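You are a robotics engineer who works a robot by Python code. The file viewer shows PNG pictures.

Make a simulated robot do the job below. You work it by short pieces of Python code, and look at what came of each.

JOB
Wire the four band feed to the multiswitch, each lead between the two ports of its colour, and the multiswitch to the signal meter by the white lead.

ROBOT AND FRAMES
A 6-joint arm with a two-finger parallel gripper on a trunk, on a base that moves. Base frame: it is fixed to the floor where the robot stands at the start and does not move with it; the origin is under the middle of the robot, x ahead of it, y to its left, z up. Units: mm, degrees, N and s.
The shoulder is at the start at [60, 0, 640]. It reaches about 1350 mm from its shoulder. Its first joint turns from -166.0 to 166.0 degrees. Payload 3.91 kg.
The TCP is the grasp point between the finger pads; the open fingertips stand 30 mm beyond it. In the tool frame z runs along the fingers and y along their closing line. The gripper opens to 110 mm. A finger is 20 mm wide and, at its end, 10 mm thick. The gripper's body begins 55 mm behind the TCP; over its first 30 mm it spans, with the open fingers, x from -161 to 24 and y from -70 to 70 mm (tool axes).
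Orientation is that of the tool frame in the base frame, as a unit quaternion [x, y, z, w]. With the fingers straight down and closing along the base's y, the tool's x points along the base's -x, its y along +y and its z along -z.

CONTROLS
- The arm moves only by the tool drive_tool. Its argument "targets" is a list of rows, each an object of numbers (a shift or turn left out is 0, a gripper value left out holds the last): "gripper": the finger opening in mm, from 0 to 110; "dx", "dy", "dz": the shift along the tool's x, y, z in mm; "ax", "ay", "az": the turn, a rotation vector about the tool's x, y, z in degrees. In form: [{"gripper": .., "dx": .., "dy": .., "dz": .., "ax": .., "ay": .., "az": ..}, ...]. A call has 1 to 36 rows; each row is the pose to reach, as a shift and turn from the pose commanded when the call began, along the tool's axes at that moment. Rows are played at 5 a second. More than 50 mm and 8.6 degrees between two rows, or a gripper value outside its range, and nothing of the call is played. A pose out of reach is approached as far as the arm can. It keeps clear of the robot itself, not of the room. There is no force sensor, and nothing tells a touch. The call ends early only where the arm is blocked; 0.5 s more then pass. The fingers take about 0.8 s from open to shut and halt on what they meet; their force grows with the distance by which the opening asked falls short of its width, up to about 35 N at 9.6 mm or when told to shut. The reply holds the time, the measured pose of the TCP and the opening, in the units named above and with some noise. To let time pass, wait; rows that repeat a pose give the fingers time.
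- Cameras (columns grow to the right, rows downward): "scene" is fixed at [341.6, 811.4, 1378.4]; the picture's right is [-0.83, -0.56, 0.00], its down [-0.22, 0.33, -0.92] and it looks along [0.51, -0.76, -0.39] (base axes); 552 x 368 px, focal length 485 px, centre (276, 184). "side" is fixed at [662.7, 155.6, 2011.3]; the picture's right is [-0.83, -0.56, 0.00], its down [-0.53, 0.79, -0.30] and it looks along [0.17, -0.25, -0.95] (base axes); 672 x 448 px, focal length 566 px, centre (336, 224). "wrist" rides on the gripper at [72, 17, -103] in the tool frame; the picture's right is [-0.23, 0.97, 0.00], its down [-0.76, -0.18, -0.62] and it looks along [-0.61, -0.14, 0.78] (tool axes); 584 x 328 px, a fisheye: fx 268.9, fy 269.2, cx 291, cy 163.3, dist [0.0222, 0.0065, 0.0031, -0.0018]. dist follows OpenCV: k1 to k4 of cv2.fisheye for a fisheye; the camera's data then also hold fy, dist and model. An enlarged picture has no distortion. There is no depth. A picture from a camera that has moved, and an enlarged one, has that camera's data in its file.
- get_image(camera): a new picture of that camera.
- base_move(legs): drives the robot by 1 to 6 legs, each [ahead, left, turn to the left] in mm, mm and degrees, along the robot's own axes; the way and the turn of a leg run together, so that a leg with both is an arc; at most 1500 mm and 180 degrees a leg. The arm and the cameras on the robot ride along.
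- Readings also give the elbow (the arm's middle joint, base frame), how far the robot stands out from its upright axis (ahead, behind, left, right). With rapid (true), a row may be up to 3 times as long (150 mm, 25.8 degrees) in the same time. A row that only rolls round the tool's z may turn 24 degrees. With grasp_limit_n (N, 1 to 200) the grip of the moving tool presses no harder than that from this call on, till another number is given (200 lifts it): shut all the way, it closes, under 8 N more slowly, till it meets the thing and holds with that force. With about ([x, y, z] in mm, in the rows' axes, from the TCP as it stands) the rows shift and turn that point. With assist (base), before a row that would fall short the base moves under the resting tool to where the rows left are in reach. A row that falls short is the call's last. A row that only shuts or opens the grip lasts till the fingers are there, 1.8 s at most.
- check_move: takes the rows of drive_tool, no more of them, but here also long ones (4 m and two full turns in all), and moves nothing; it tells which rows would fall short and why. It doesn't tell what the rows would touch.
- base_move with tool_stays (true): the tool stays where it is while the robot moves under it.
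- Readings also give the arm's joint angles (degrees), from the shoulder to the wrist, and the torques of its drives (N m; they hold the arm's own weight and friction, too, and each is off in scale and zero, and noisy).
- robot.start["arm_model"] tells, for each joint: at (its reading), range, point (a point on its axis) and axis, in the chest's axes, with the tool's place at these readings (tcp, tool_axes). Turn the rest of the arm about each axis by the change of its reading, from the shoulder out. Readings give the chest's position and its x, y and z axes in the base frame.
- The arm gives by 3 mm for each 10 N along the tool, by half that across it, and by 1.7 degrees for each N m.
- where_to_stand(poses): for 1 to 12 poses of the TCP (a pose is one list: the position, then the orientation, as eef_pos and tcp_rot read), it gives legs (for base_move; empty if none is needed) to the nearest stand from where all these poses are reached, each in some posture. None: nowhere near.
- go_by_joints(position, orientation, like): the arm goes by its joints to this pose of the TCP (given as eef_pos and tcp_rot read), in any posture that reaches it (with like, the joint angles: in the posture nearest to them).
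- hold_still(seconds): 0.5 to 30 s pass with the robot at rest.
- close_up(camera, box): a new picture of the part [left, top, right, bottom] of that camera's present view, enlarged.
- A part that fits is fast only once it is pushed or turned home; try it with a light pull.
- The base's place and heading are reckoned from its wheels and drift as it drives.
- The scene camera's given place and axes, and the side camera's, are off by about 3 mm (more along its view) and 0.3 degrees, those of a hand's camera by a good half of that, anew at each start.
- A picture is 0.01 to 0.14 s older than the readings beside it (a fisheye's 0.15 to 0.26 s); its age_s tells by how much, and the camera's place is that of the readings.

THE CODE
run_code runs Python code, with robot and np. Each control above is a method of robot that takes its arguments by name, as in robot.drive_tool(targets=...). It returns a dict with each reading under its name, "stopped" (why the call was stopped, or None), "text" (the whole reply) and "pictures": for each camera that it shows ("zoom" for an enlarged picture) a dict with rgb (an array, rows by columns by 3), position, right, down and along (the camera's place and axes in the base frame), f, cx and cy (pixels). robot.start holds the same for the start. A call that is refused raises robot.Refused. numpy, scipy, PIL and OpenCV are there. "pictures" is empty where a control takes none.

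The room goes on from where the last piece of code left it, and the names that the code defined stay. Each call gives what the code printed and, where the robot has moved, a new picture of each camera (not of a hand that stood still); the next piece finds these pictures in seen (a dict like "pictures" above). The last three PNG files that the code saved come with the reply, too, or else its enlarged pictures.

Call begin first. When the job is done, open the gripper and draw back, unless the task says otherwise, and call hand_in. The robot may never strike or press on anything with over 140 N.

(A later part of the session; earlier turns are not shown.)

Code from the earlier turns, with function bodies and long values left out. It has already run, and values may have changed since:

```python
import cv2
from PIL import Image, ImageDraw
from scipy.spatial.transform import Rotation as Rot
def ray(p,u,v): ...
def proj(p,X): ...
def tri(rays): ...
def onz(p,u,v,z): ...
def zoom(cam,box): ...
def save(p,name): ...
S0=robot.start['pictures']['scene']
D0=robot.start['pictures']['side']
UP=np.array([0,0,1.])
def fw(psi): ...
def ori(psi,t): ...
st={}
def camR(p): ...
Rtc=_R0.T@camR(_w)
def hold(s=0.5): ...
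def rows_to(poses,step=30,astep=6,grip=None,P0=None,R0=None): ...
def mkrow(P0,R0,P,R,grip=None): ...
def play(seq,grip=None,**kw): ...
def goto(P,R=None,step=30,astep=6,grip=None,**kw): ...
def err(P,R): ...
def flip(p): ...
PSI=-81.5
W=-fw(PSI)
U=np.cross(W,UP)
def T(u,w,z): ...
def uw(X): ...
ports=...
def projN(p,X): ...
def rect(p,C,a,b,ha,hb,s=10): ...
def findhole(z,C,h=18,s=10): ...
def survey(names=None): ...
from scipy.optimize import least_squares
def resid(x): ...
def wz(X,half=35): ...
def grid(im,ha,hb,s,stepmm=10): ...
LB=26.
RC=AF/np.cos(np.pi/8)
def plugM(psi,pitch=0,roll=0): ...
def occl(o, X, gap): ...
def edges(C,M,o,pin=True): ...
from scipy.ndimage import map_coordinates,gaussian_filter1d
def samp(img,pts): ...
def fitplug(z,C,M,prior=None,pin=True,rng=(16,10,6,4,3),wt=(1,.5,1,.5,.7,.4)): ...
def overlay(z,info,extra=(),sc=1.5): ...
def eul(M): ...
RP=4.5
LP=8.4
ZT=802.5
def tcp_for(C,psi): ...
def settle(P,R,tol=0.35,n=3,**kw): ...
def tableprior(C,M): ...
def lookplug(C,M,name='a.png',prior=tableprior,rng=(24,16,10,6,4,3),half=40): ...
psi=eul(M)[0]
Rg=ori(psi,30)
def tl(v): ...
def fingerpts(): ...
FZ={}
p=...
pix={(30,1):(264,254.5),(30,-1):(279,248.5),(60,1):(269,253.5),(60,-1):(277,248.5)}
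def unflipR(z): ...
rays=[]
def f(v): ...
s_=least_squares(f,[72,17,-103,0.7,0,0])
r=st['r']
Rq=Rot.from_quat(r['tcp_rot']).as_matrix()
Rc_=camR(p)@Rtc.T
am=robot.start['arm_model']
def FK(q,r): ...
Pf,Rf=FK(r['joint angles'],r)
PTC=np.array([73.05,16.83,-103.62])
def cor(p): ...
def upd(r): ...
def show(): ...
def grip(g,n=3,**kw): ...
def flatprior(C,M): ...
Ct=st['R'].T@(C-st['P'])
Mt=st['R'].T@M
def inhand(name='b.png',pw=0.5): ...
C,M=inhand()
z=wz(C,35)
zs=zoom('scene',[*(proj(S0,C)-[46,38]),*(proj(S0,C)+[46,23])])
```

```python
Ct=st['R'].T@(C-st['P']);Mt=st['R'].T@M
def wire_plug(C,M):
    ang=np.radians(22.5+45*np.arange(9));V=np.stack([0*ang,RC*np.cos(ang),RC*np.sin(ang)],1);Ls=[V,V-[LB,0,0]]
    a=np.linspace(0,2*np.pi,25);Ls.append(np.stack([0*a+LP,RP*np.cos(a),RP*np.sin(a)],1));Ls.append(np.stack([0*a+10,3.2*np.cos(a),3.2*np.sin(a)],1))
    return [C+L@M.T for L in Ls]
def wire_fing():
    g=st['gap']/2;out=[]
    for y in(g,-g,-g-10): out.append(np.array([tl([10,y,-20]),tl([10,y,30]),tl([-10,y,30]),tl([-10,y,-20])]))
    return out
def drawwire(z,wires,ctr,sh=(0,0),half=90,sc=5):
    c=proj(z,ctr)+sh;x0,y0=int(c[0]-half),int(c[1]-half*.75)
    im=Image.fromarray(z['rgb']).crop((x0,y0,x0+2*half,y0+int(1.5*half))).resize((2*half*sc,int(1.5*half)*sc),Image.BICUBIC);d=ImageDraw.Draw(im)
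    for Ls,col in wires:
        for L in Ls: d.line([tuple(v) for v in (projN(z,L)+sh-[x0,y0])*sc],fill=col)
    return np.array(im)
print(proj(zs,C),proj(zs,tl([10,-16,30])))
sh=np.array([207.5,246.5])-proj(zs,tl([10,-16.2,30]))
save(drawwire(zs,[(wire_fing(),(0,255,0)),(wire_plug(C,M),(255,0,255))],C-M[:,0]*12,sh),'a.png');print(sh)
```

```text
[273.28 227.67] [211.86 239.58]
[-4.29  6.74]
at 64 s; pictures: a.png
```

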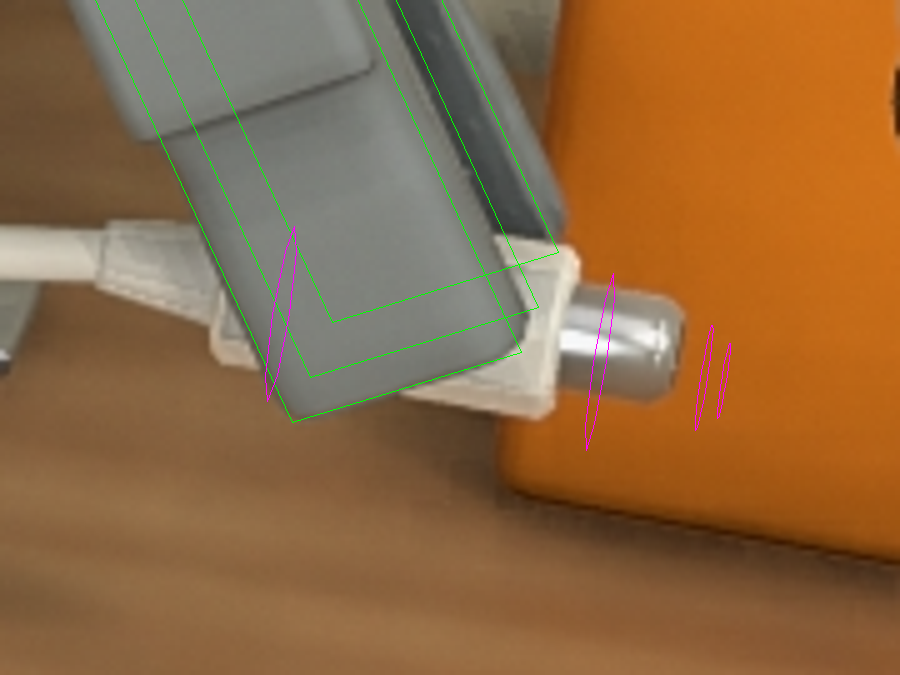

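```python
AF=6.67;RC=AF/np.cos(np.pi/8)
_edges_old=edges
def edges(C,M,o,pin=True):
    L,D,ty=_edges_old(C,M,o,pin);ol=M.T@(o-C);E=[]
    ang=np.radians(22.5+45*np.arange(8));V=np.stack([0*ang,RC*np.cos(ang),RC*np.sin(ang)],1)
    if ol[0]<-LB-20:
        for i in range(8):
            nn=np.array([0,np.cos(ang[i]+np.pi/8),np.sin(ang[i]+np.pi/8)])
            if nn@ol-AF<0 and nn@ol/np.hypot(ol[1],ol[2])>-0.85:
                d=V[(i+1)%8]-V[i]
                for s in np.linspace(.15,.85,8):
                    q=V[i]+d*s-[LB,0,0]
                    if abs(q[1])>4.5: E.append((q,d/np.linalg.norm(d),0))
    if E: L=np.vstack([L,[e[0] for e in E]]);D=np.vstack([D,[e[1] for e in E]]);ty=np.concatenate([ty,[e[2] for e in E]])
    return L,D,ty
v=C-st['z']['position'];Ct=st['R'].T@(C-v/np.linalg.norm(v)*5-st['P'])
C,M=inhand('b.png',pw=0.1)
save(drawwire(zs,[(wire_fing(),(0,255,0)),(wire_plug(C,M),(255,0,255))],C-M[:,0]*12,sh),'a.png')
```

```text
plug [ 599.47 -366.59  855.02] uw [-243.83   70.22  855.02] eul [-172.1    -0.73   -0.23] res 0.09 0.98
in tool [-7.17  0.27 31.88] turn [-0.17  2.16 -0.64]
at 64 s; pictures: b.png, a.png
```

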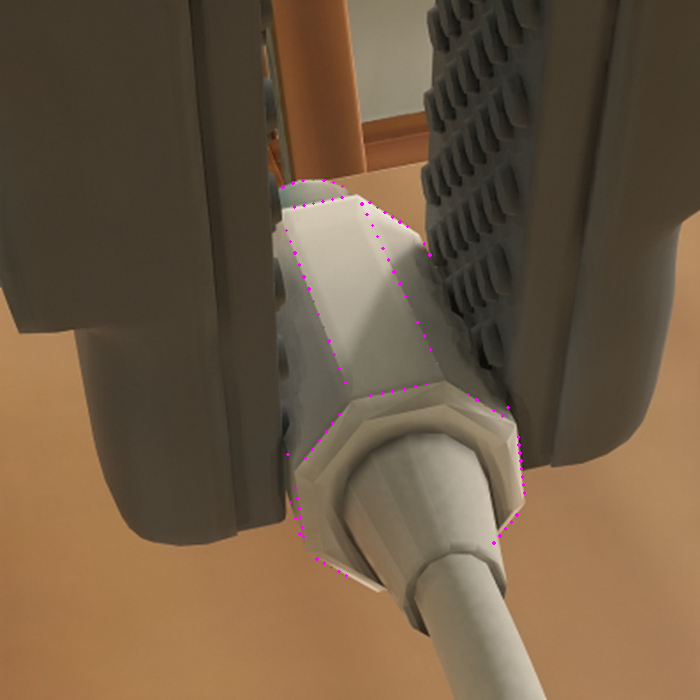

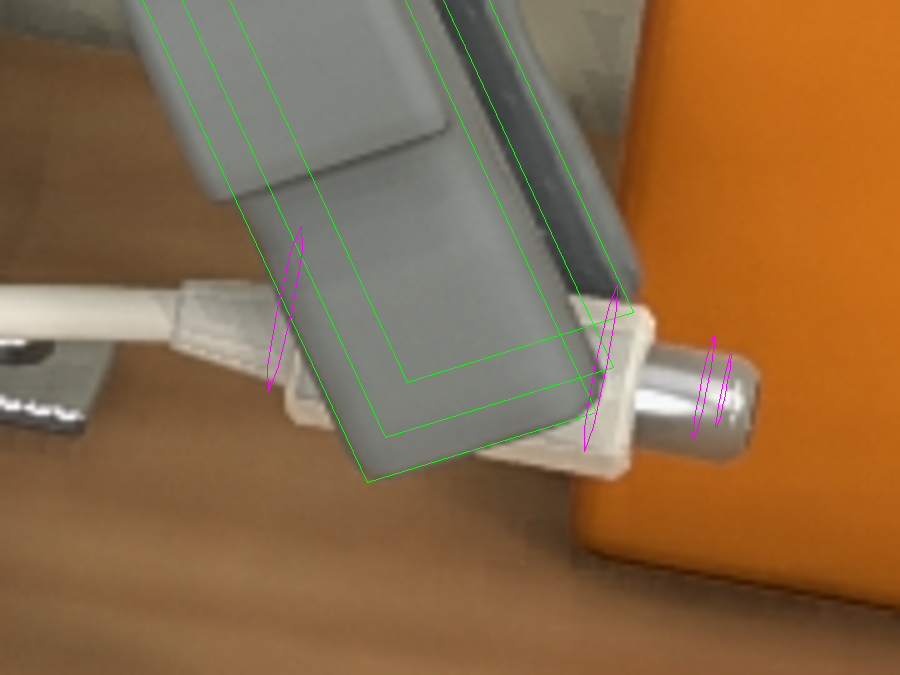

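```python
AF=6.75;RC=AF/np.cos(np.pi/8)
C,M=inhand(None,pw=0.3);Ct=st['R'].T@(C-st['P']);Mt=st['R'].T@M
print('rel',(C-st['P'])@fw(psi),(C-st['P'])[2])
PU=dict(fG=176,fR=144,fB=112,fY=80,mR=-5,mY=-37,mG=-69,mB=-101,mW=-145,sW=-277.3)
for k in ports: ports[k]=T(PU[k],-6.8 if k[0]!='s' else -5,850+PU[k]*0.004)
RH,RO=5.12,12.35
def plugocc(o,X):
    C=st['P']+st['R']@Ct;M=st['R']@Mt
    ol=M.T@(o-C);D=(X-C)@M-ol;hit=np.zeros(len(X),bool)
    for lo,hi in(([-40,-7.5,-7.5],[1.5,7.5,7.5]),([0,-5,-5],[10.5,5,5])):
        t1=(np.array(lo)-ol)/D;t2=(np.array(hi)-ol)/D;tn=np.minimum(t1,t2).max(1);tf=np.maximum(t1,t2).min(1);hit|=(tn<tf)&(tn<1)
    return hit
def fitface(k,name='c.png',half=None,rng=(22,12,6,3,2),skip=(),off=None,held=True,pw=0.15):
    half=half or (45 if k=='sW' else 85)
    z=wz(ports[k],half);img=cv2.GaussianBlur(z['rgb'].astype(np.float32),(0,0),0.8);o=z['position']
    ks=[j for j in ports if j[0]==k[0] and j not in skip];X=[];N=[];ty=[]
    for j in ks:
        for r_,sg,n in((RH,1,24),(RO,-1,48)):
            for a in np.linspace(0,2*np.pi,n,endpoint=False):
                e=U*np.cos(a)+UP*np.sin(a);X.append(ports[j]+e*r_);N.append((e,np.cross(W,e)));ty.append(sg)
    X0=np.array(X);N0=np.array(N);ty0=np.array(ty);v=np.zeros(3) if off is None else np.array(off,float)
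    for kk in rng:
        kk=kk*z['f']/1300
        X=X0+v;uv=projN(z,X);ok=~occl(o,X,st['gap']-1.0)&(uv>6).all(1)&(uv<578).all(1)
        if held: ok&=~plugocc(o,X)
        X,N,ty,uv=X[ok],N0[ok],ty0[ok],uv[ok]
        t=projN(z,X+.1*N[:,1])-uv;t/=np.linalg.norm(t,axis=1)[:,None];n=np.stack([-t[:,1],t[:,0]],1)
        n*=np.sign(((projN(z,X+.1*N[:,0])-uv)*n).sum(1))[:,None]
        ss=np.arange(-kk-1,kk+1.1,.25)
        pr=samp(img,uv[:,None]+n[:,None]*ss[None,:,None]).max(2)
        g=gaussian_filter1d(pr,2,axis=1,order=1)*4*ty[:,None]
        j=(np.clip(g,0,None)*np.exp(-.5*(ss/(1.5*kk))**2)).argmax(1);gm=g[np.arange(len(j)),j]
        tg=uv+n*ss[j][:,None];w=np.clip(gm/15,0,1)
        def f(d):
            e=((projN(z,X+d)-tg)*n).sum(1);sc=max(.5,kk/4)
            return np.concatenate([np.sign(e)*sc*np.sqrt(np.log1p((e/sc)**2))*w,[(v+d)@W*pw*max(1,kk/2)]])
        s=least_squares(f,np.zeros(3));v=v+s.x
    e=((projN(z,X+s.x)-tg)*n).sum(1)
    print('face',k,'off uwz',np.array([v@U,v@W,v[2]]),'n',len(e),'res',np.round(np.median(abs(e)),2),'in',np.round(np.mean(abs(e)<1),2),'hole/outer',np.round([np.median(e[ty==1]),np.median(e[ty==-1])],2))
    if name: save(overlay(z,dict(uv=projN(z,X+s.x)),sc=1.3),name)
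    return ports[k]+v,v
def pose_for(H,d,psi=None):
    # tool pose that puts the pin tip d mm in front of hole centre H, the plug square to the face
    e=eul(ori(PSI,30)@Mt);R=ori(PSI-(e[0]-PSI),30-np.clip(e[1],-6,6))
    return H+W*(d+10)-R@Ct,R
def tiprel(H):
    tip=st['P']+st['R']@(Ct+Mt[:,0]*10);d=tip-H
    return np.array([d@U,d@W,d[2]])
P1,R1=pose_for(ports['sW'],35);print(uw(P1),eul(R1@Mt))
play(rows_to([(T(-240,85,900),ori(-130,30)),(P1+W*15+UP*10,R1),(P1,R1)],step=15,astep=5));hold();show()
C,M=inhand('b.png',pw=0.3)
H,v=fitface('sW');print(tiprel(H))
```

```text
plug [ 597.98 -366.65  854.23] uw [-245.31   70.39  854.23] eul [-171.9    -0.14   -0.14] res 0.05 0.98
in tool [-8.05  0.13 33.31] turn [-0.08  1.57 -0.45]
rel 23.781851993652072 -24.66894722020959
[-277.35   63.84  873.5 ] [-81.5   -0.     0.13]
t 69.5 P [ 564.84 -377.66  872.21] Pe-P [ 0.26  0.66 -2.11] dR [ 0.27 -0.02  0.09] gap 12.4 q [68.8, -1.2, 0.0, 115.7, -10.2, 35.9, 19.3] tau [ -0.4  -22.33   0.21 -18.74   0.09  -0.82  -0.06]
plug [ 568.25 -401.22  847.59] uw [-279.82   40.59  847.59] eul [-82.26  -0.05   0.24] res 0.04 0.89
in tool [-7.99 -0.01 33.3 ] turn [-0.17  0.09 -0.44]
numpy/_core/fromnumeric.py:3860: RuntimeWarning: Mean of empty slice.
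  return _methods._mean(a, axis=axis, dtype=dtype,
numpy/_core/_methods.py:144: RuntimeWarning: invalid value encountered in scalar divide
  ret = ret.dtype.type(ret / rcount)
face sW off uwz [-2.88 -0.51 -0.21] n 16 res 0.1 in 1.0 hole/outer [ nan 0.08]
[ 0.43 36.04 -1.06]
at 69 s; pictures: scene, wrist, side, b.png, c.png
```

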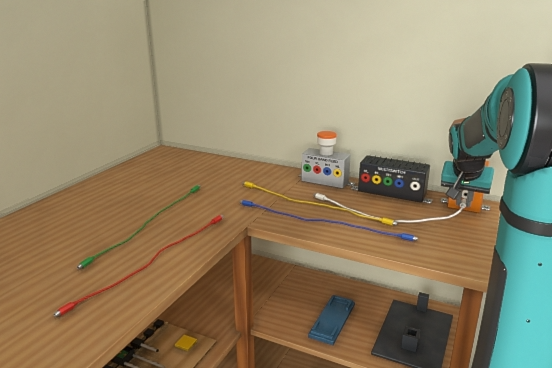

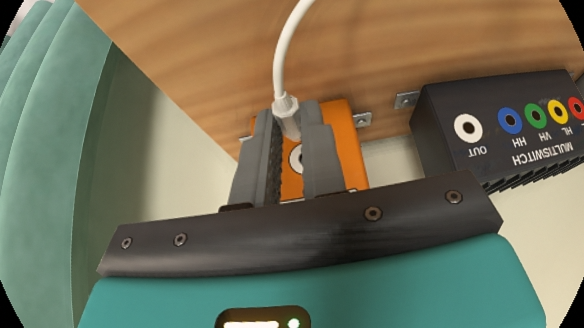

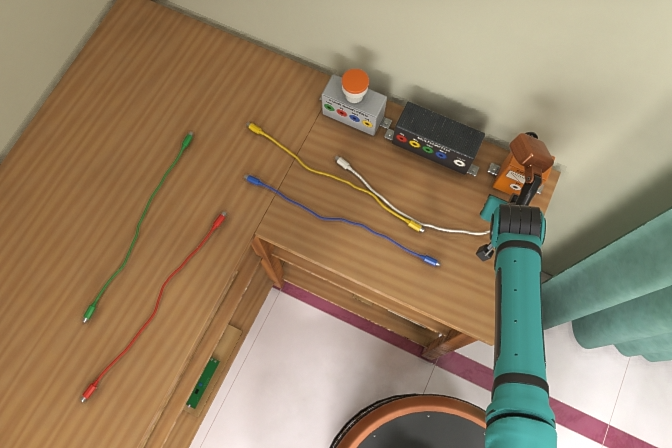

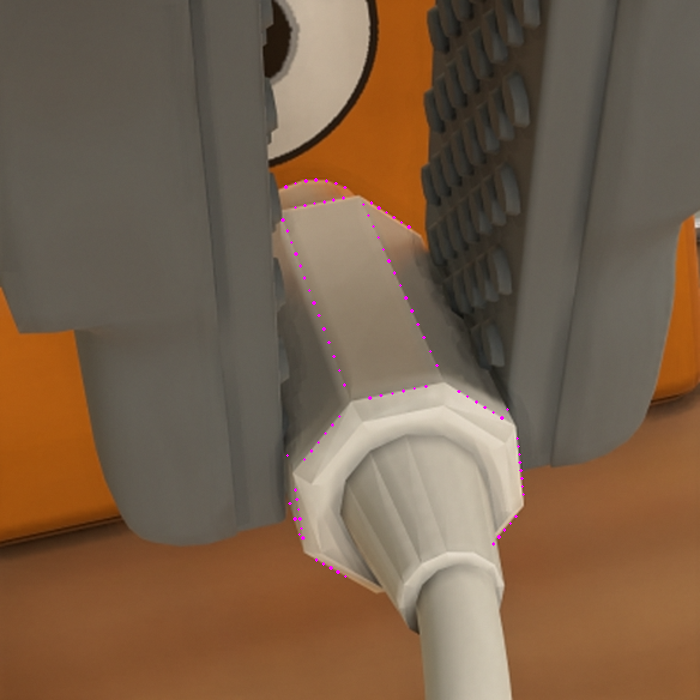

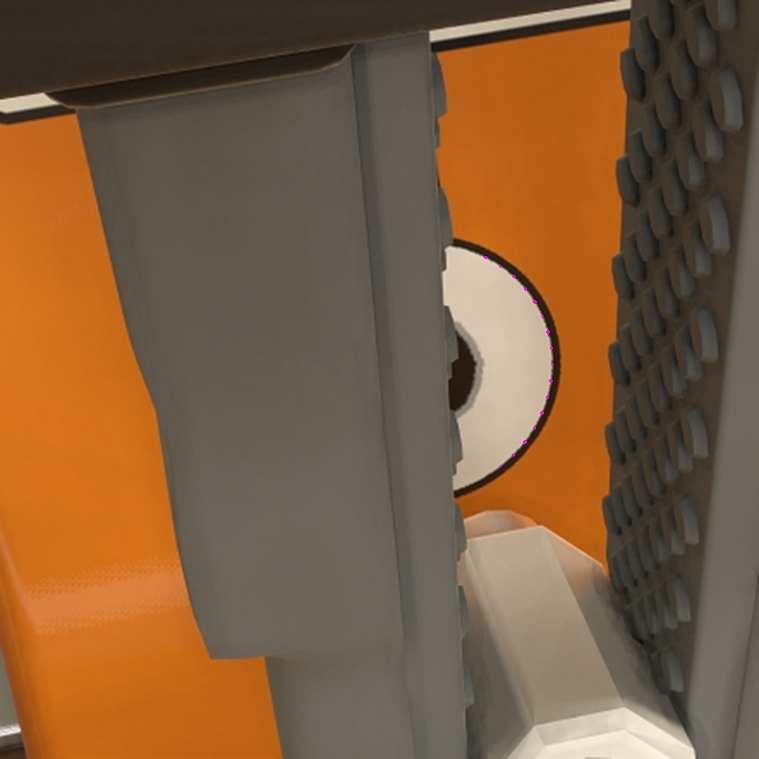

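```python
import warnings;warnings.filterwarnings('ignore')
def occl(o,X,gap):
    ot=st['R'].T@(o-st['P']);Xt=(X-st['P'])@st['R'];D=Xt-ot;hit=np.zeros(len(X),bool)
    for sg in(1,-1):
        for th,z1 in((11.3,30.5),(16.5,11)):
            ys=sorted([sg*(gap/2),sg*(gap/2+th)])
            lo=np.array([-10.5,ys[0],-60]);hi=np.array([10.5,ys[1],z1])
            t1=(lo-ot)/D;t2=(hi-ot)/D
            tn=np.minimum(t1,t2).max(1);tf=np.maximum(t1,t2).min(1)
            hit|=(tn<tf)&(tn<1.0)
    return hit
def nudge(du=0,dw=0,dz=0,step=5,**kw):
    return goto(st['P']+U*du+W*dw+UP*dz,st['R'],step=step,**kw)
nudge(du=-45,step=10);hold();show()
H,v=fitface('sW','a.png',pw=0.001,off=v);print(tiprel(H))
ports['sW']=H
nudge(du=45,step=10);hold();show()
H,v=fitface('sW',None,pw=0.15);t=tiprel(H);print(t)
nudge(-t[0],12-t[1],-t[2]);hold();show()
H,v=fitface('sW',pw=0.15,off=v);t=tiprel(H);print(t)
```

```text
t 71.4 P [ 523.13 -385.19  873.33] Pe-P [-0.33  0.49 -1.83] dR [ 0.19 -0.12  0.07] gap 12.4 q [73.1, -1.9, 0.0, 116.3, -7.3, 35.3, 13.0] tau [ -0.29 -22.1    0.3  -18.91   0.12  -0.86  -0.1 ]
face sW off uwz [-1.92 -0.98  0.14] n 72 res 0.14 in 0.93 hole/outer [-0.44 -0.05]
[-43.04  35.15  -0.17]
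t 73.4 P [ 567.36 -377.57  873.09] Pe-P [ 0.74  0.27 -2.69] dR [ 0.14 -0.1   0.14] gap 12.4 q [68.4, -1.2, 0.0, 115.7, -11.2, 36.0, 20.2] tau [ -0.68 -22.1    0.46 -18.84   0.11  -0.81  -0.09]
face sW off uwz [-0.75 -0.56 -0.31] n 29 res 0.13 in 0.93 hole/outer [-0.26  0.1 ]
[ 2.61 36.72 -0.12]
t 75.4 P [ 568.73 -402.06  872.4 ] Pe-P [ 0.37  1.56 -1.8 ] dR [ 0.24 -0.15  0.13] gap 12.4 q [69.2, 0.9, 0.0, 113.4, -10.5, 36.1, 18.9] tau [ -0.48 -24.01   0.22 -18.99   0.12  -0.82  -0.06]
face sW off uwz [ 0.17 -0.23 -0.53] n 13 res 0.11 in 0.92 hole/outer [-0.01  0.08]
[-0.61 11.92 -0.54]
at 75 s; pictures: scene, wrist, side, a.png, c.png
```

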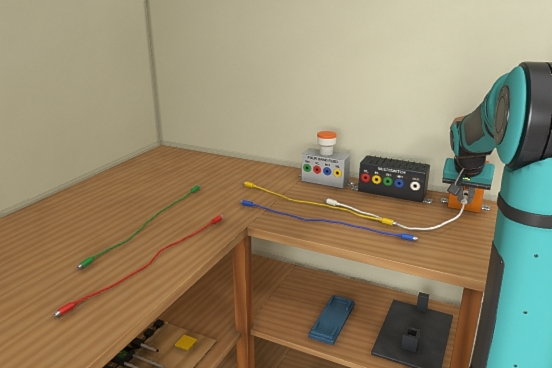

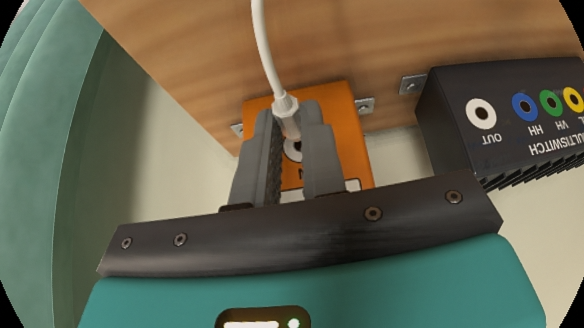

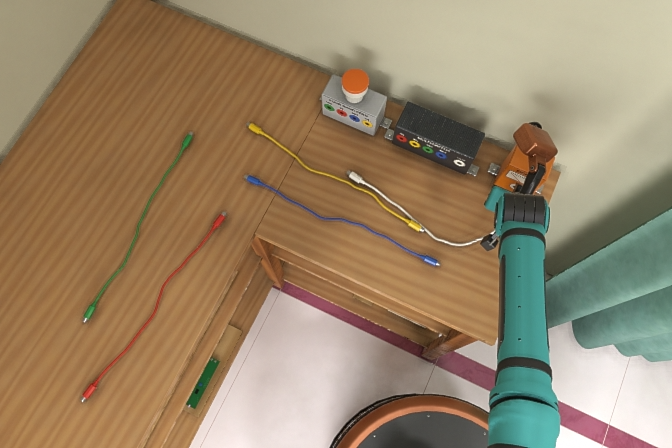

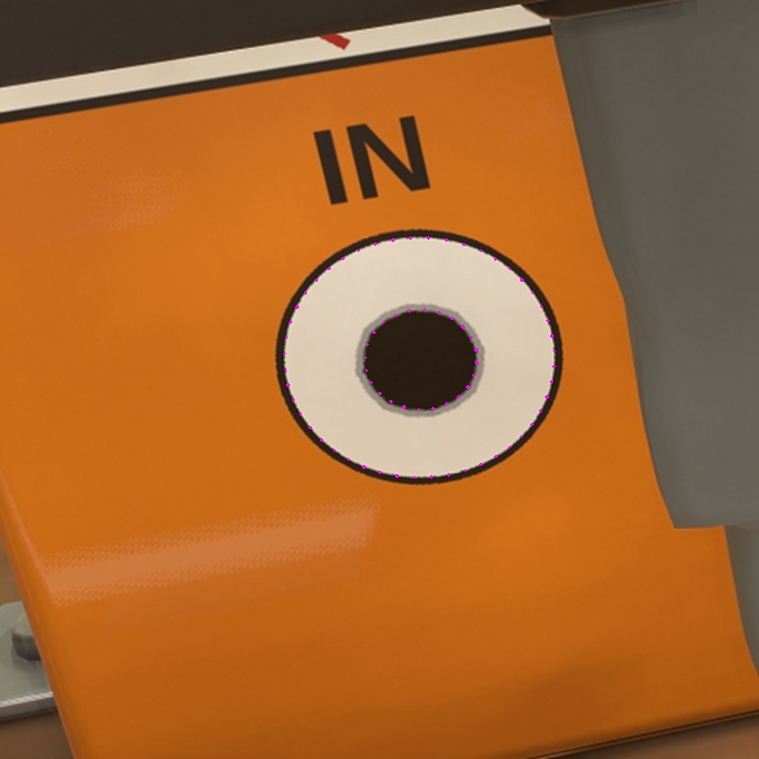

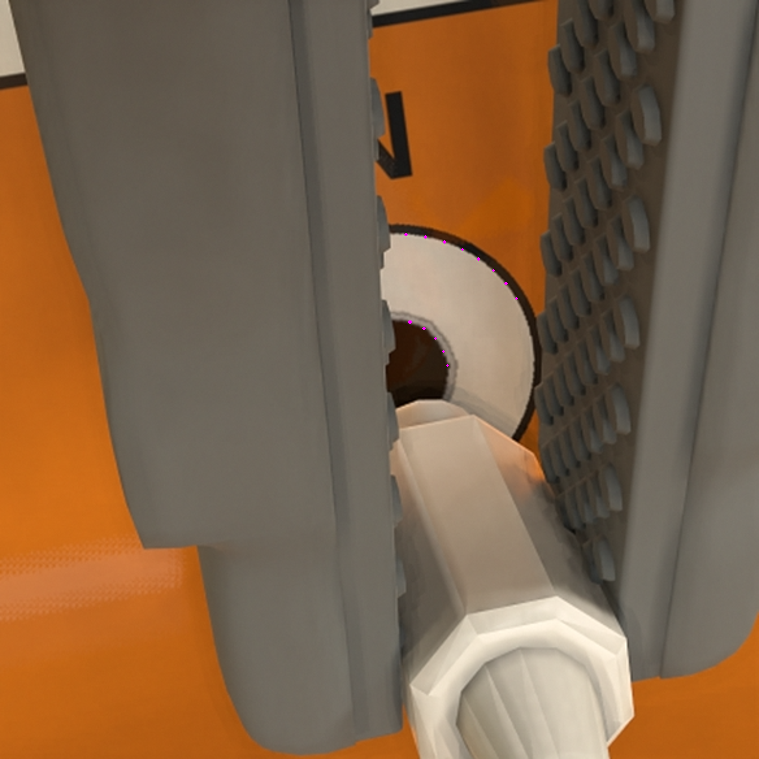

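```python
def jac():
    r=st['r'];q=r['joint angles'];Rm=np.eye(3);t=np.zeros(3);A=np.array(r['chest axes']).T;c=np.array(r['chest position']);J=[]
    X=st['P']+st['R']@Ct
    for i in range(7):
        ax=np.array(am['axis'][i])
        if np.linalg.norm(ax)<.5: J.append(np.zeros(3));continue
        ax=ax/np.linalg.norm(ax);pt=np.array(am['point'][i])
        J.append(np.cross(A@Rm@ax,X-(c+A@(Rm@pt+t)))/1000)
        Ri=Rot.from_rotvec(ax*np.radians(q[i]-am['at'][i])).as_matrix();t=t+Rm@(pt-Ri@pt);Rm=Rm@Ri
    return np.array(J)
def force(tau0):
    w=1/np.array([.5,.8,1,.5,.1,.1,.1]);F=np.linalg.lstsq(jac()*w[:,None],(st['tau']-tau0)*w,rcond=None)[0]
    return np.array([F@U,F@W,F[2]])  # force the tool exerts
nudge(-t[0],3-t[1],-t[2],step=3);hold()
H,v=fitface('sW',None,pw=0.15,off=v,rng=(10,6,3,2));t=tiprel(H);print(t)
tau0=st['tau'].copy();tot=0
nudge(-t[0]*.7,-3,-t[2]*.7);print(tiprel(H),force(tau0))
for i in range(3):
    nudge(0,-2.5,0);print(tiprel(H),force(tau0),st['gap'])
C,M=inhand(None,pw=0.2)
H2,v2=fitface('sW',pw=0.15,off=v,rng=(10,6,3,2));print(tiprel(H2))
```

```text
face sW off uwz [-1.38  1.82  0.54] n 8 res 0.15 in 1.0 hole/outer [ 0.15 -0.01]
[ 0.03  1.46 -0.08]
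[ 1.66 -1.4   0.7 ] [-1.31 -2.68 -1.82]
[ 1.16 -2.87 -0.05] [-0.31 -5.63 -2.04] 12.4
[ 2.75 -4.72  1.5 ] [-2.08 -8.46  0.07] 12.4
[ 1.47 -5.84 -1.21] [-2.29 -7.71  0.11] 12.4
plug [ 574.86 -441.43  848.26] uw [-279.23   -0.16  848.26] eul [-81.86  -0.39   0.08] res 0.05 0.94
in tool [-8.1   0.03 33.53] turn [ 0.03  0.02 -0.32]
face sW off uwz [-0.14  0.03 -1.7 ] n 6 res 0.06 in 1.0 hole/outer [nan -0.]
[ 0.23 -4.05  1.03]
at 79 s; pictures: scene, wrist, side, c.png
```

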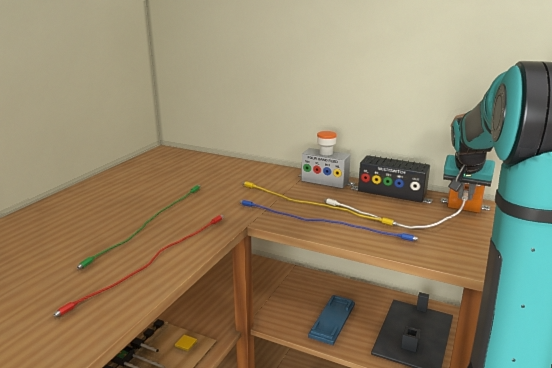

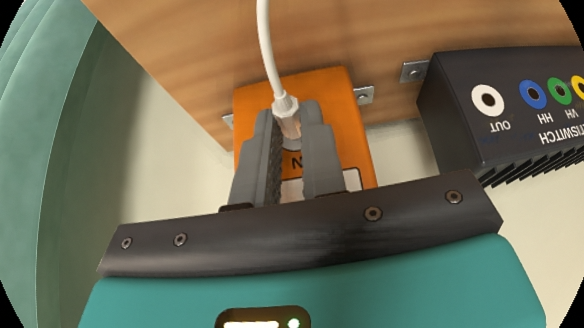

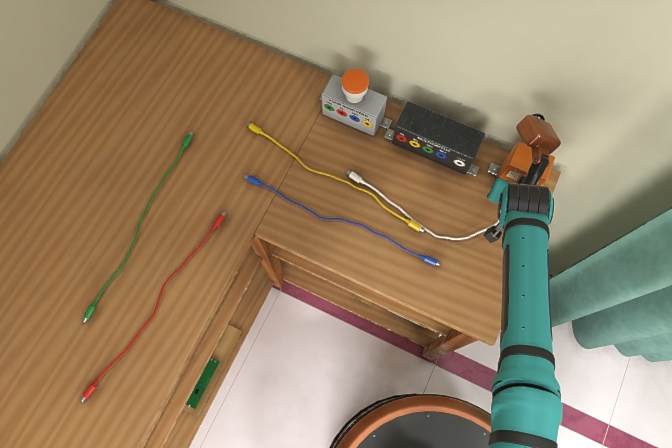

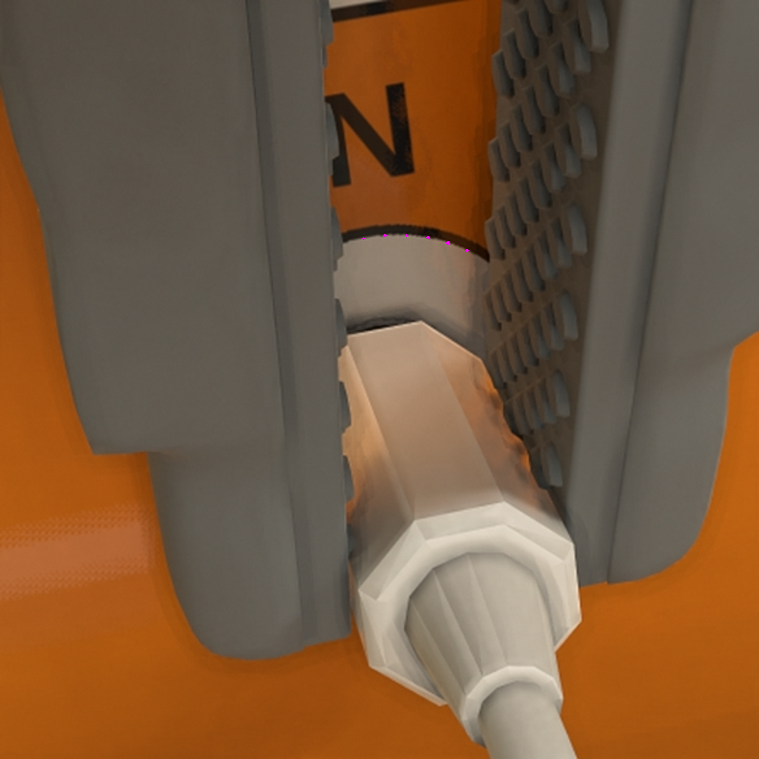

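```python
def depth(k,name=None):
    # pin depth, taking the pin to be on the hole's axis: from the top arc of the ring
    C=st['P']+st['R']@Ct;M=st['R']@Mt;z=wz(C,32);img=cv2.GaussianBlur(z['rgb'].astype(np.float32),(0,0),0.8)
    a=np.radians(np.linspace(72,118,12));ds=np.arange(-6,13,.05);sc=[]
    E=np.cos(a)[:,None]*U+np.sin(a)[:,None]*UP
    for d in ds:
        Hc=C+M[:,0]*(10-d)
        b=lambda r: samp(img,projN(z,Hc+E*r)).max(1)
        sc.append(np.median(b(RO-.35)-b(RO+.3)))
    d=ds[np.argmax(gaussian_filter1d(np.array(sc),2))]
    if name: save(overlay(z,dict(uv=projN(z,C+M[:,0]*(10-d)+E*RO)),sc=1.2),name)
    return round(float(d),2)
print(depth('sW'))
for i in range(4):
    nudge(0,-1.5,0);F=force(tau0);print(depth('sW'),F,st['gap'],uw(st['Pe']))
    if F[1]<-20: break
C,M=inhand(None,pw=0.2);depth('sW','a.png')
```

```text
6.35
8.2 [-2.87 -7.69  0.25] 12.4 [-279.16   21.7   873.5 ]
9.0 [ -2.42 -11.78   1.09] 12.4 [-280.67   20.41  873.6 ]
9.6 [ -0.79 -17.01   1.66] 12.4 [-280.58   20.3   873.7 ]
9.75 [ -1.25 -20.15   2.36] 12.4 [-280.5    20.18  873.8 ]
plug [ 575.18 -442.93  849.97] uw [-279.14   -1.69  849.97] eul [-81.94  -0.84  -0.  ] res 0.05 0.92
in tool [-8.07  0.04 33.5 ] turn [ 0.05  0.05 -0.28]
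at 81 s; pictures: scene, wrist, side, a.png
```

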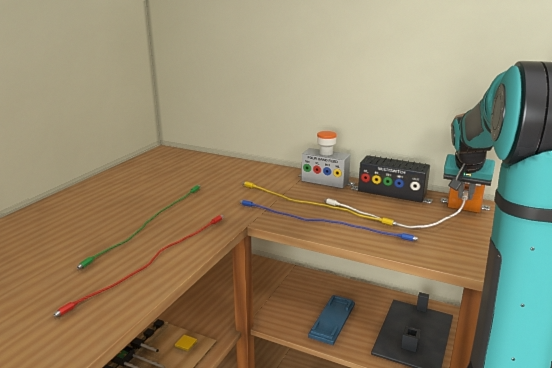

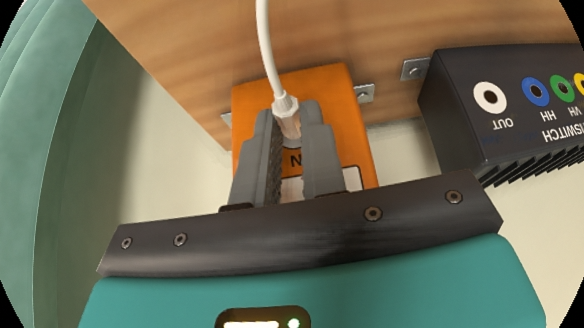

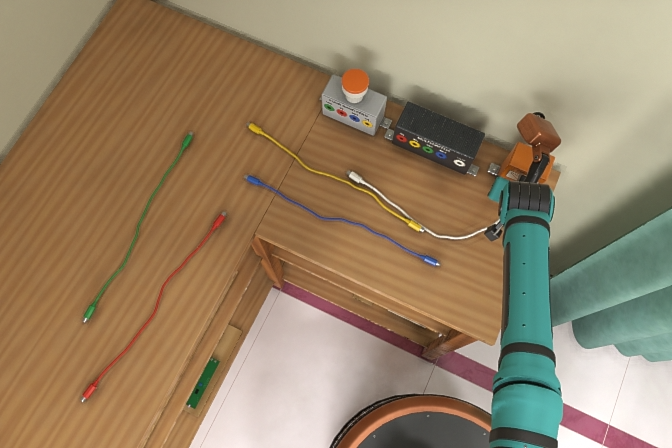

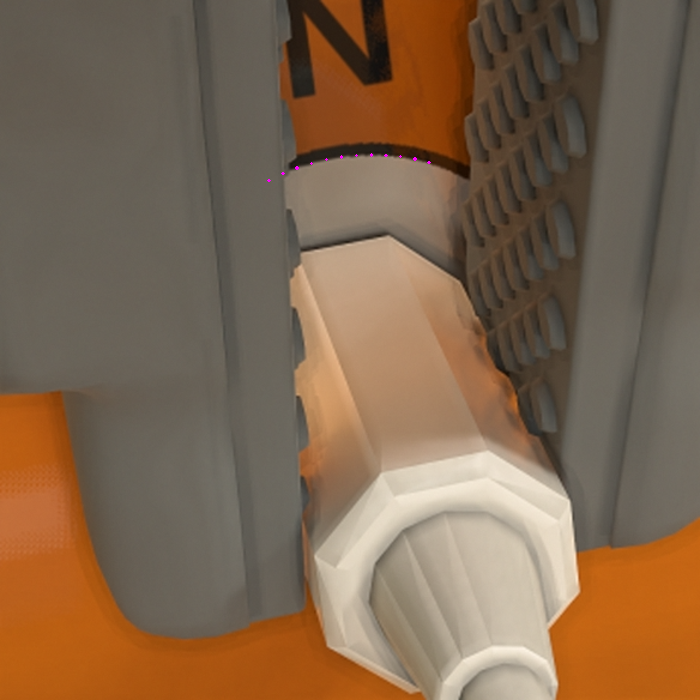

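```python
for d in (3,2,1,1,1):
    nudge(0,d,0);F=force(tau0);dd=depth('sW');print(dd,F,st['gap'],uw(st['Pe']))
    if F[1]>3.5 or dd<8.3: break
```

```text
9.8 [ -2.05 -15.87   2.66] 12.4 [-280.6   20.2  873.8]
9.8 [-2.29 -9.47  1.24] 12.4 [-280.58   20.3   873.7 ]
9.85 [-4.55 -1.92 -2.01] 12.4 [-280.64   20.61  873.4 ]
9.6 [-4.1  -1.3   0.01] 12.4 [-280.64   20.61  873.3 ]
9.65 [-3.56  0.99  0.13] 12.4 [-280.74   20.62  873.3 ]
at 83 s; pictures: scene, wrist, side, 313_zoom.png, 317_zoom.png, 321_zoom.png
```

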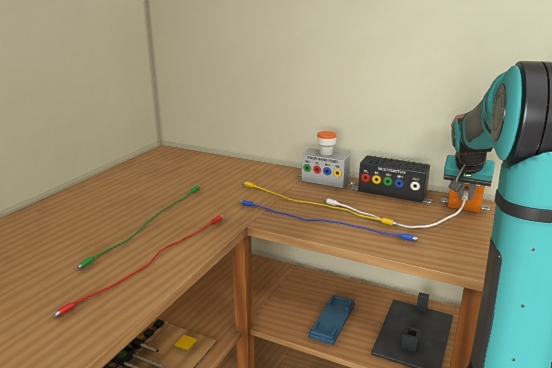

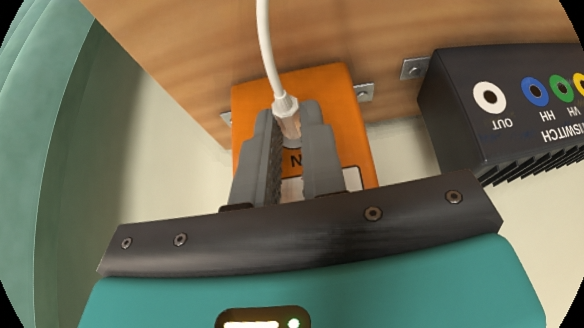

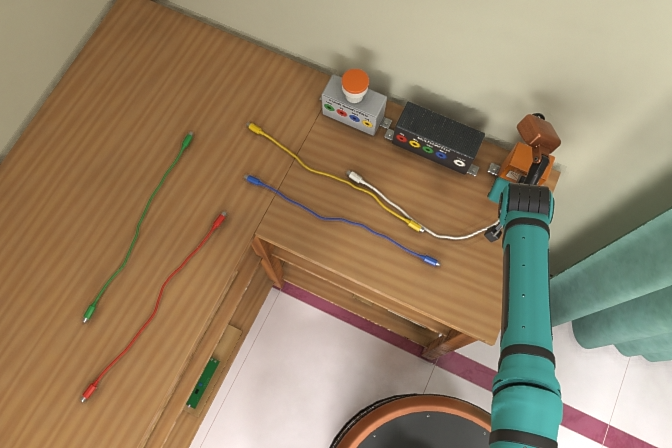

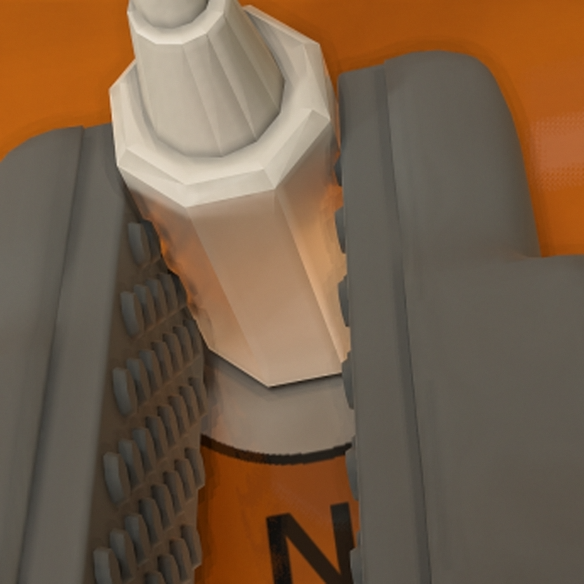

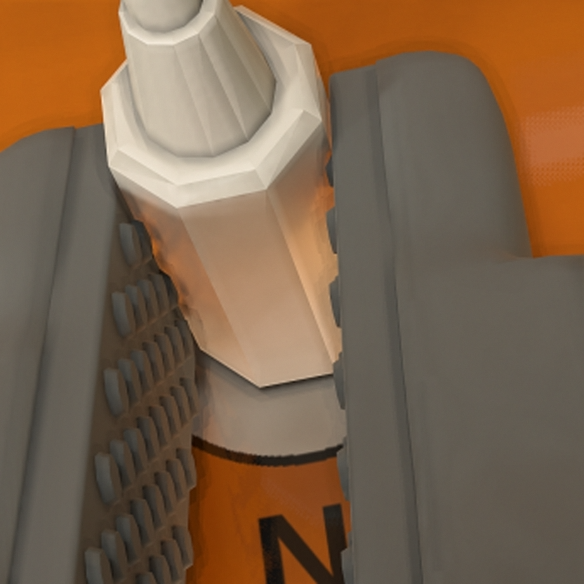

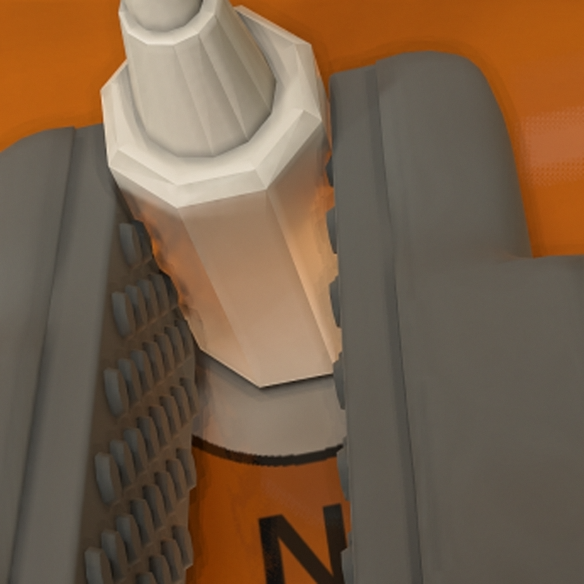

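```python
nudge(0,-5,0);print(depth('sW'),force(tau0));nudge(0,2,0)
grip(23,4)
goto(st['P']+UP*30+W*12,st['R'],step=8);goto(st['P']+UP*40+W*40,st['R']);show()
goto(T(-215,75,915),ori(PSI-45,25),grip=70);hold()
z=wz(ports['sW']+W*10,32);save(z,'a.png')
z=zoom('side',[320,150,520,283]);save(z,'b.png')
```

```text
9.4 [-3.03 -9.34  1.05]
t 87.1 P [ 564.97 -372.81  946.35] Pe-P [ 0.13  0.81 -2.15] dR [ 0.09 -0.03 -0.02] gap 23.6 q [68.6, -3.8, 0.0, 110.3, -8.9, 43.6, 17.4] tau [ -0.33 -20.55   0.12 -19.84   0.16  -0.79  -0.11]
at 90 s; pictures: scene, wrist, side, a.png, b.png
```

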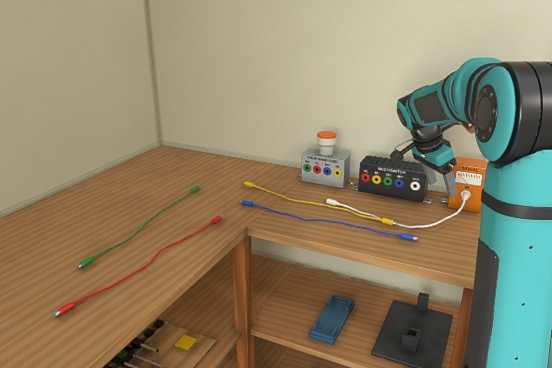

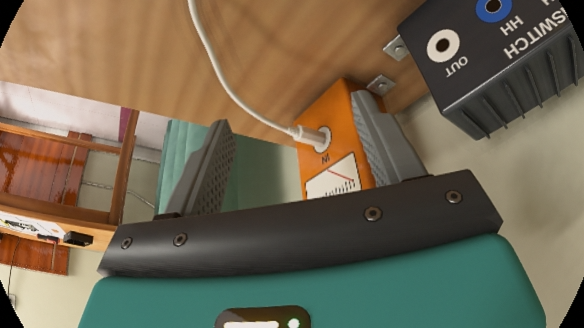

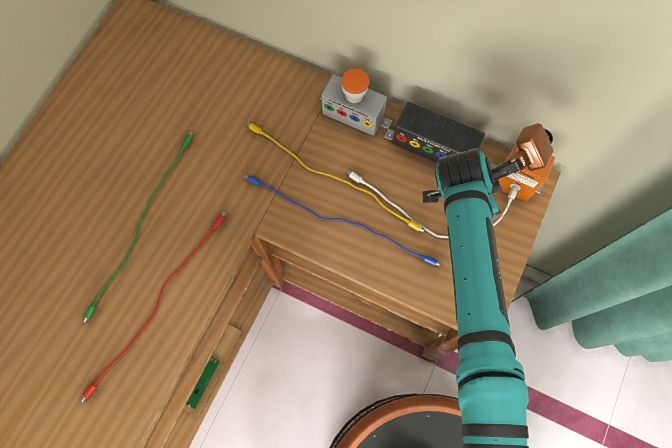

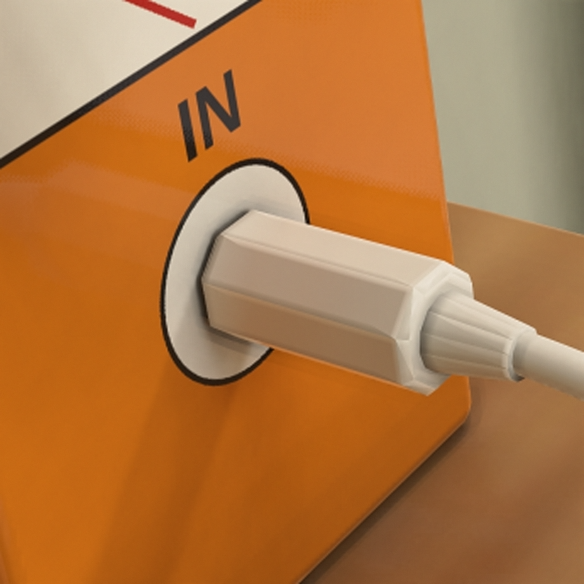

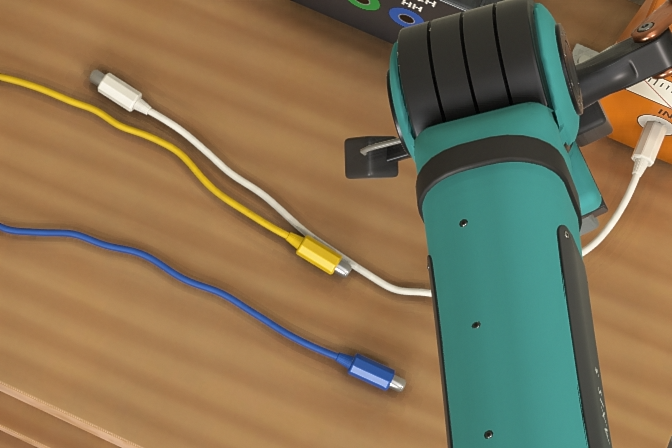

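```python
ZP=809.3
SOFF=np.array([610.4,-373.6,ZP])-onz(D0,481,210,ZP);print(SOFF)
def from_side(z,front,rear):
    A=onz(z,*front,ZP)+SOFF;B=onz(z,*rear,ZP)+SOFF;psi=np.degrees(np.arctan2(*(A-B)[1::-1]))
    return (A+B)/2+fw(psi)*13,psi
def coarse(z,C,psi,R=9,dps=(-16,-12,-8,-4,0,4,8,12,16)):
    img=cv2.GaussianBlur(z['rgb'].astype(np.float32),(0,0),2.5)
    gx=cv2.Sobel(img,cv2.CV_32F,1,0)/8;gy=cv2.Sobel(img,cv2.CV_32F,0,1)/8;best=(-1,)
    g=np.arange(-R,R+.1,.75);SH=np.array([[a,b,0] for a in g for b in g])
    for dp in dps:
        M=plugM(psi+dp);L,D,ty=edges(C,M,z['position'],False);k=(ty==0)|(ty==2);X=C+L[k]@M.T
        t=projN(z,X+.1*D[k]@M.T)-projN(z,X);t/=np.linalg.norm(t,axis=1)[:,None]
        uv=np.clip(projN(z,X[None]+SH[:,None]).astype(int),0,583)
        G=np.linalg.norm(-gx[uv[...,1],uv[...,0]]*t[None,:,1:2]+gy[uv[...,1],uv[...,0]]*t[None,:,0:1],axis=2)
        s=(np.sqrt(G)*np.where(ty[k]==2,2,1)).mean(1);i=s.argmax()
        if s[i]>best[0]: best=(s[i],C+SH[i],psi+dp)
    return best[1:]
def flatprior(C,M): return [(C[2]-ZP)*0.3,eul(M)[1]*1.5,eul(M)[2]*0.05]
GF,GU=25.5,-24.2
def near(psi,ref=-45): return (psi-ref+180)%360-180+ref
def curpsi(): f=-st['R'][:,0]+st['R'][:,2];return near(np.degrees(np.arctan2(f[1],f[0])))
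def curtilt(): return np.degrees(np.arccos(-st['R'][2,2]))
def travel(P,psi,t=30,zs=960,step=30,grip=None):
    p0=curpsi();psi=near(psi);A=st['P'].copy();A[2]=max(A[2],zs);B=np.array(P,float);B[2]=max(B[2],zs)
    poses=[(A,st['R'])]+[(A+(B-A)*s,ori(p0+(psi-p0)*s,t)) for s in(.25,.5,.75,1)]+[(np.array(P,float),ori(psi,t))]
    play(rows_to(poses,step,7),grip)
def above(C,psi,gap=26):
    travel(tcp_for(C,psi)+UP*38-fw(psi)*12,psi,grip=gap);hold();show()
    z=wz(C-fw(psi)*10,48);C,psi=coarse(z,C,psi)
    C,M=lookplug(C,plugM(psi),'a.png',flatprior,rng=(12,8,5,3,3),half=48)
    psi=eul(M)[0]
    save(grid(rect(st['z'],np.array([*C[:2],805]),fw(psi-90),-fw(psi),35,55,7),35,55,7),'b.png')
    return C,M,psi
C,psi=from_side(z,(103,82),(136,101));print(uw(C),psi)
C,M,psi=above(C,psi)
```

```text
[-11.62  -7.88   0.  ]
[ 66.12 108.99 809.3 ] 2.0150907654318835
t 95.6 P [ 865.39 -282.79  871.07] Pe-P [-0.69 -0.71 -1.87] dR [0.15 0.15 0.09] gap 26.3 q [51.9, 9.3, 0.0, 103.2, 31.0, 53.1, -70.4] tau [ -0.53 -31.15   0.61 -18.94   0.76  -0.3   -0.04]
plug [ 900.01 -286.24  809.16] uw [ 65.29 105.27 809.16] eul [-1.42 -0.92  0.12] res 0.45 0.91
at 96 s; pictures: scene, wrist, side, a.png, b.png
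```

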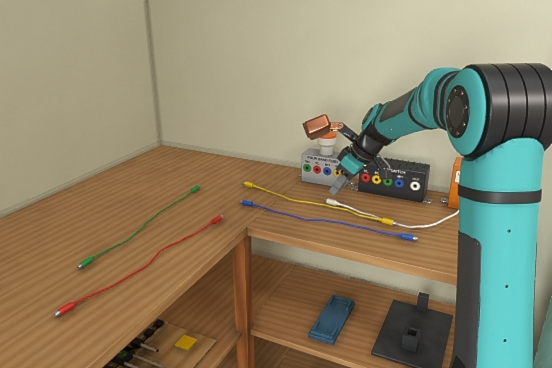

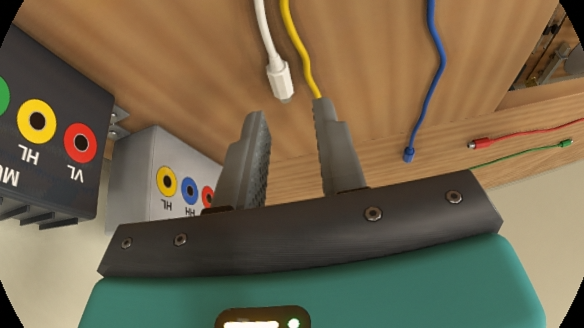

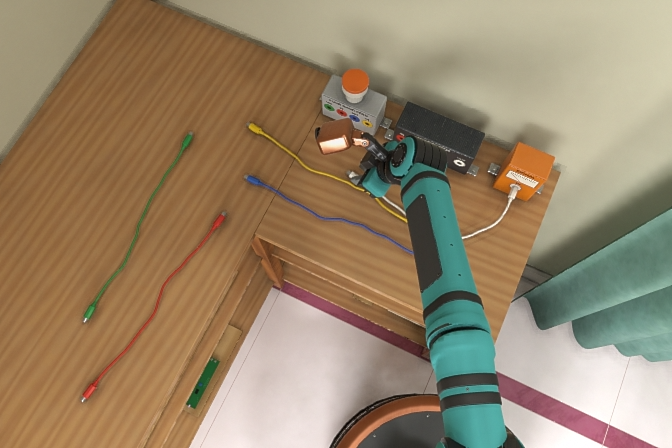

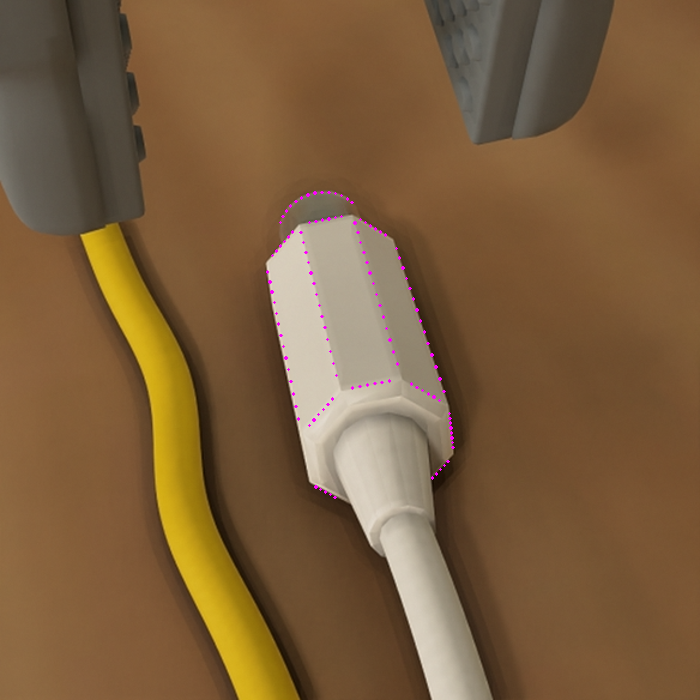

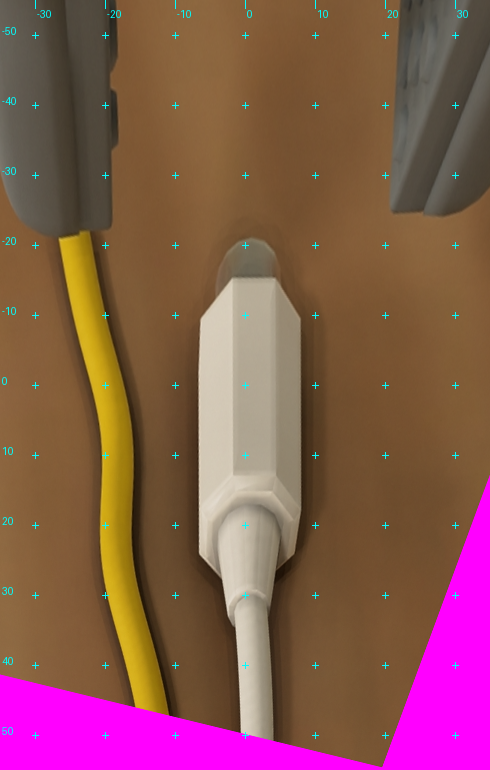

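```python
def relplug(C,psi): d=C-st['P'];return np.array([d@fw(psi),d@fw(psi+90),d[2]])
Rg=ori(psi,30)
goto(tcp_for(C,psi)+fw(psi)*28+UP*16,Rg,step=10,grip=20);hold()
C,M=lookplug(C,M,None,flatprior,rng=(20,12,8,5,3));print(relplug(C,psi))
goto(tcp_for(C,psi)+fw(psi)*28+UP*1.2-fw(psi+90)*1,st['R'],step=5);show()
grip(30,2);grip(40,2);grip(24,3)
goto(st['P']-fw(psi)*28+fw(psi+90)*1,st['R'],step=7);hold();show()
C,M=lookplug(C,M,'a.png',flatprior,rng=(20,12,8,5,3),half=48);print(relplug(C,psi))
```

```text
plug [ 901.9  -286.37  808.41] uw [ 67.13 104.86 808.41] eul [-1.38 -0.37  0.25] res 0.12 0.93
[ -1.53   0.02 -39.88]
t 98.4 P [ 903.67 -288.    835.46] Pe-P [-1.67 -0.4  -1.96] dR [ 0.12 -0.03  0.05] gap 20.3 q [49.3, 12.5, 0.0, 103.0, 30.7, 47.7, -66.0] tau [ -0.48 -34.79   0.03 -18.07   0.78  -0.41  -0.1 ]
t 102.8 P [ 877.57 -285.22  835.52] Pe-P [-1.67 -0.38 -1.42] dR [0.05 0.02 0.02] gap 23.9 q [50.7, 10.9, 0.0, 105.0, 30.5, 48.1, -67.4] tau [ -0.54 -32.84   0.39 -18.49   0.73  -0.31  -0.04]
plug [ 900.94 -285.89  809.15] uw [ 66.26 105.47 809.15] eul [-1.17 -0.4   0.04] res 0.04 0.87
[ 23.38  -0.09 -26.37]
at 103 s; pictures: scene, wrist, side, a.png
```

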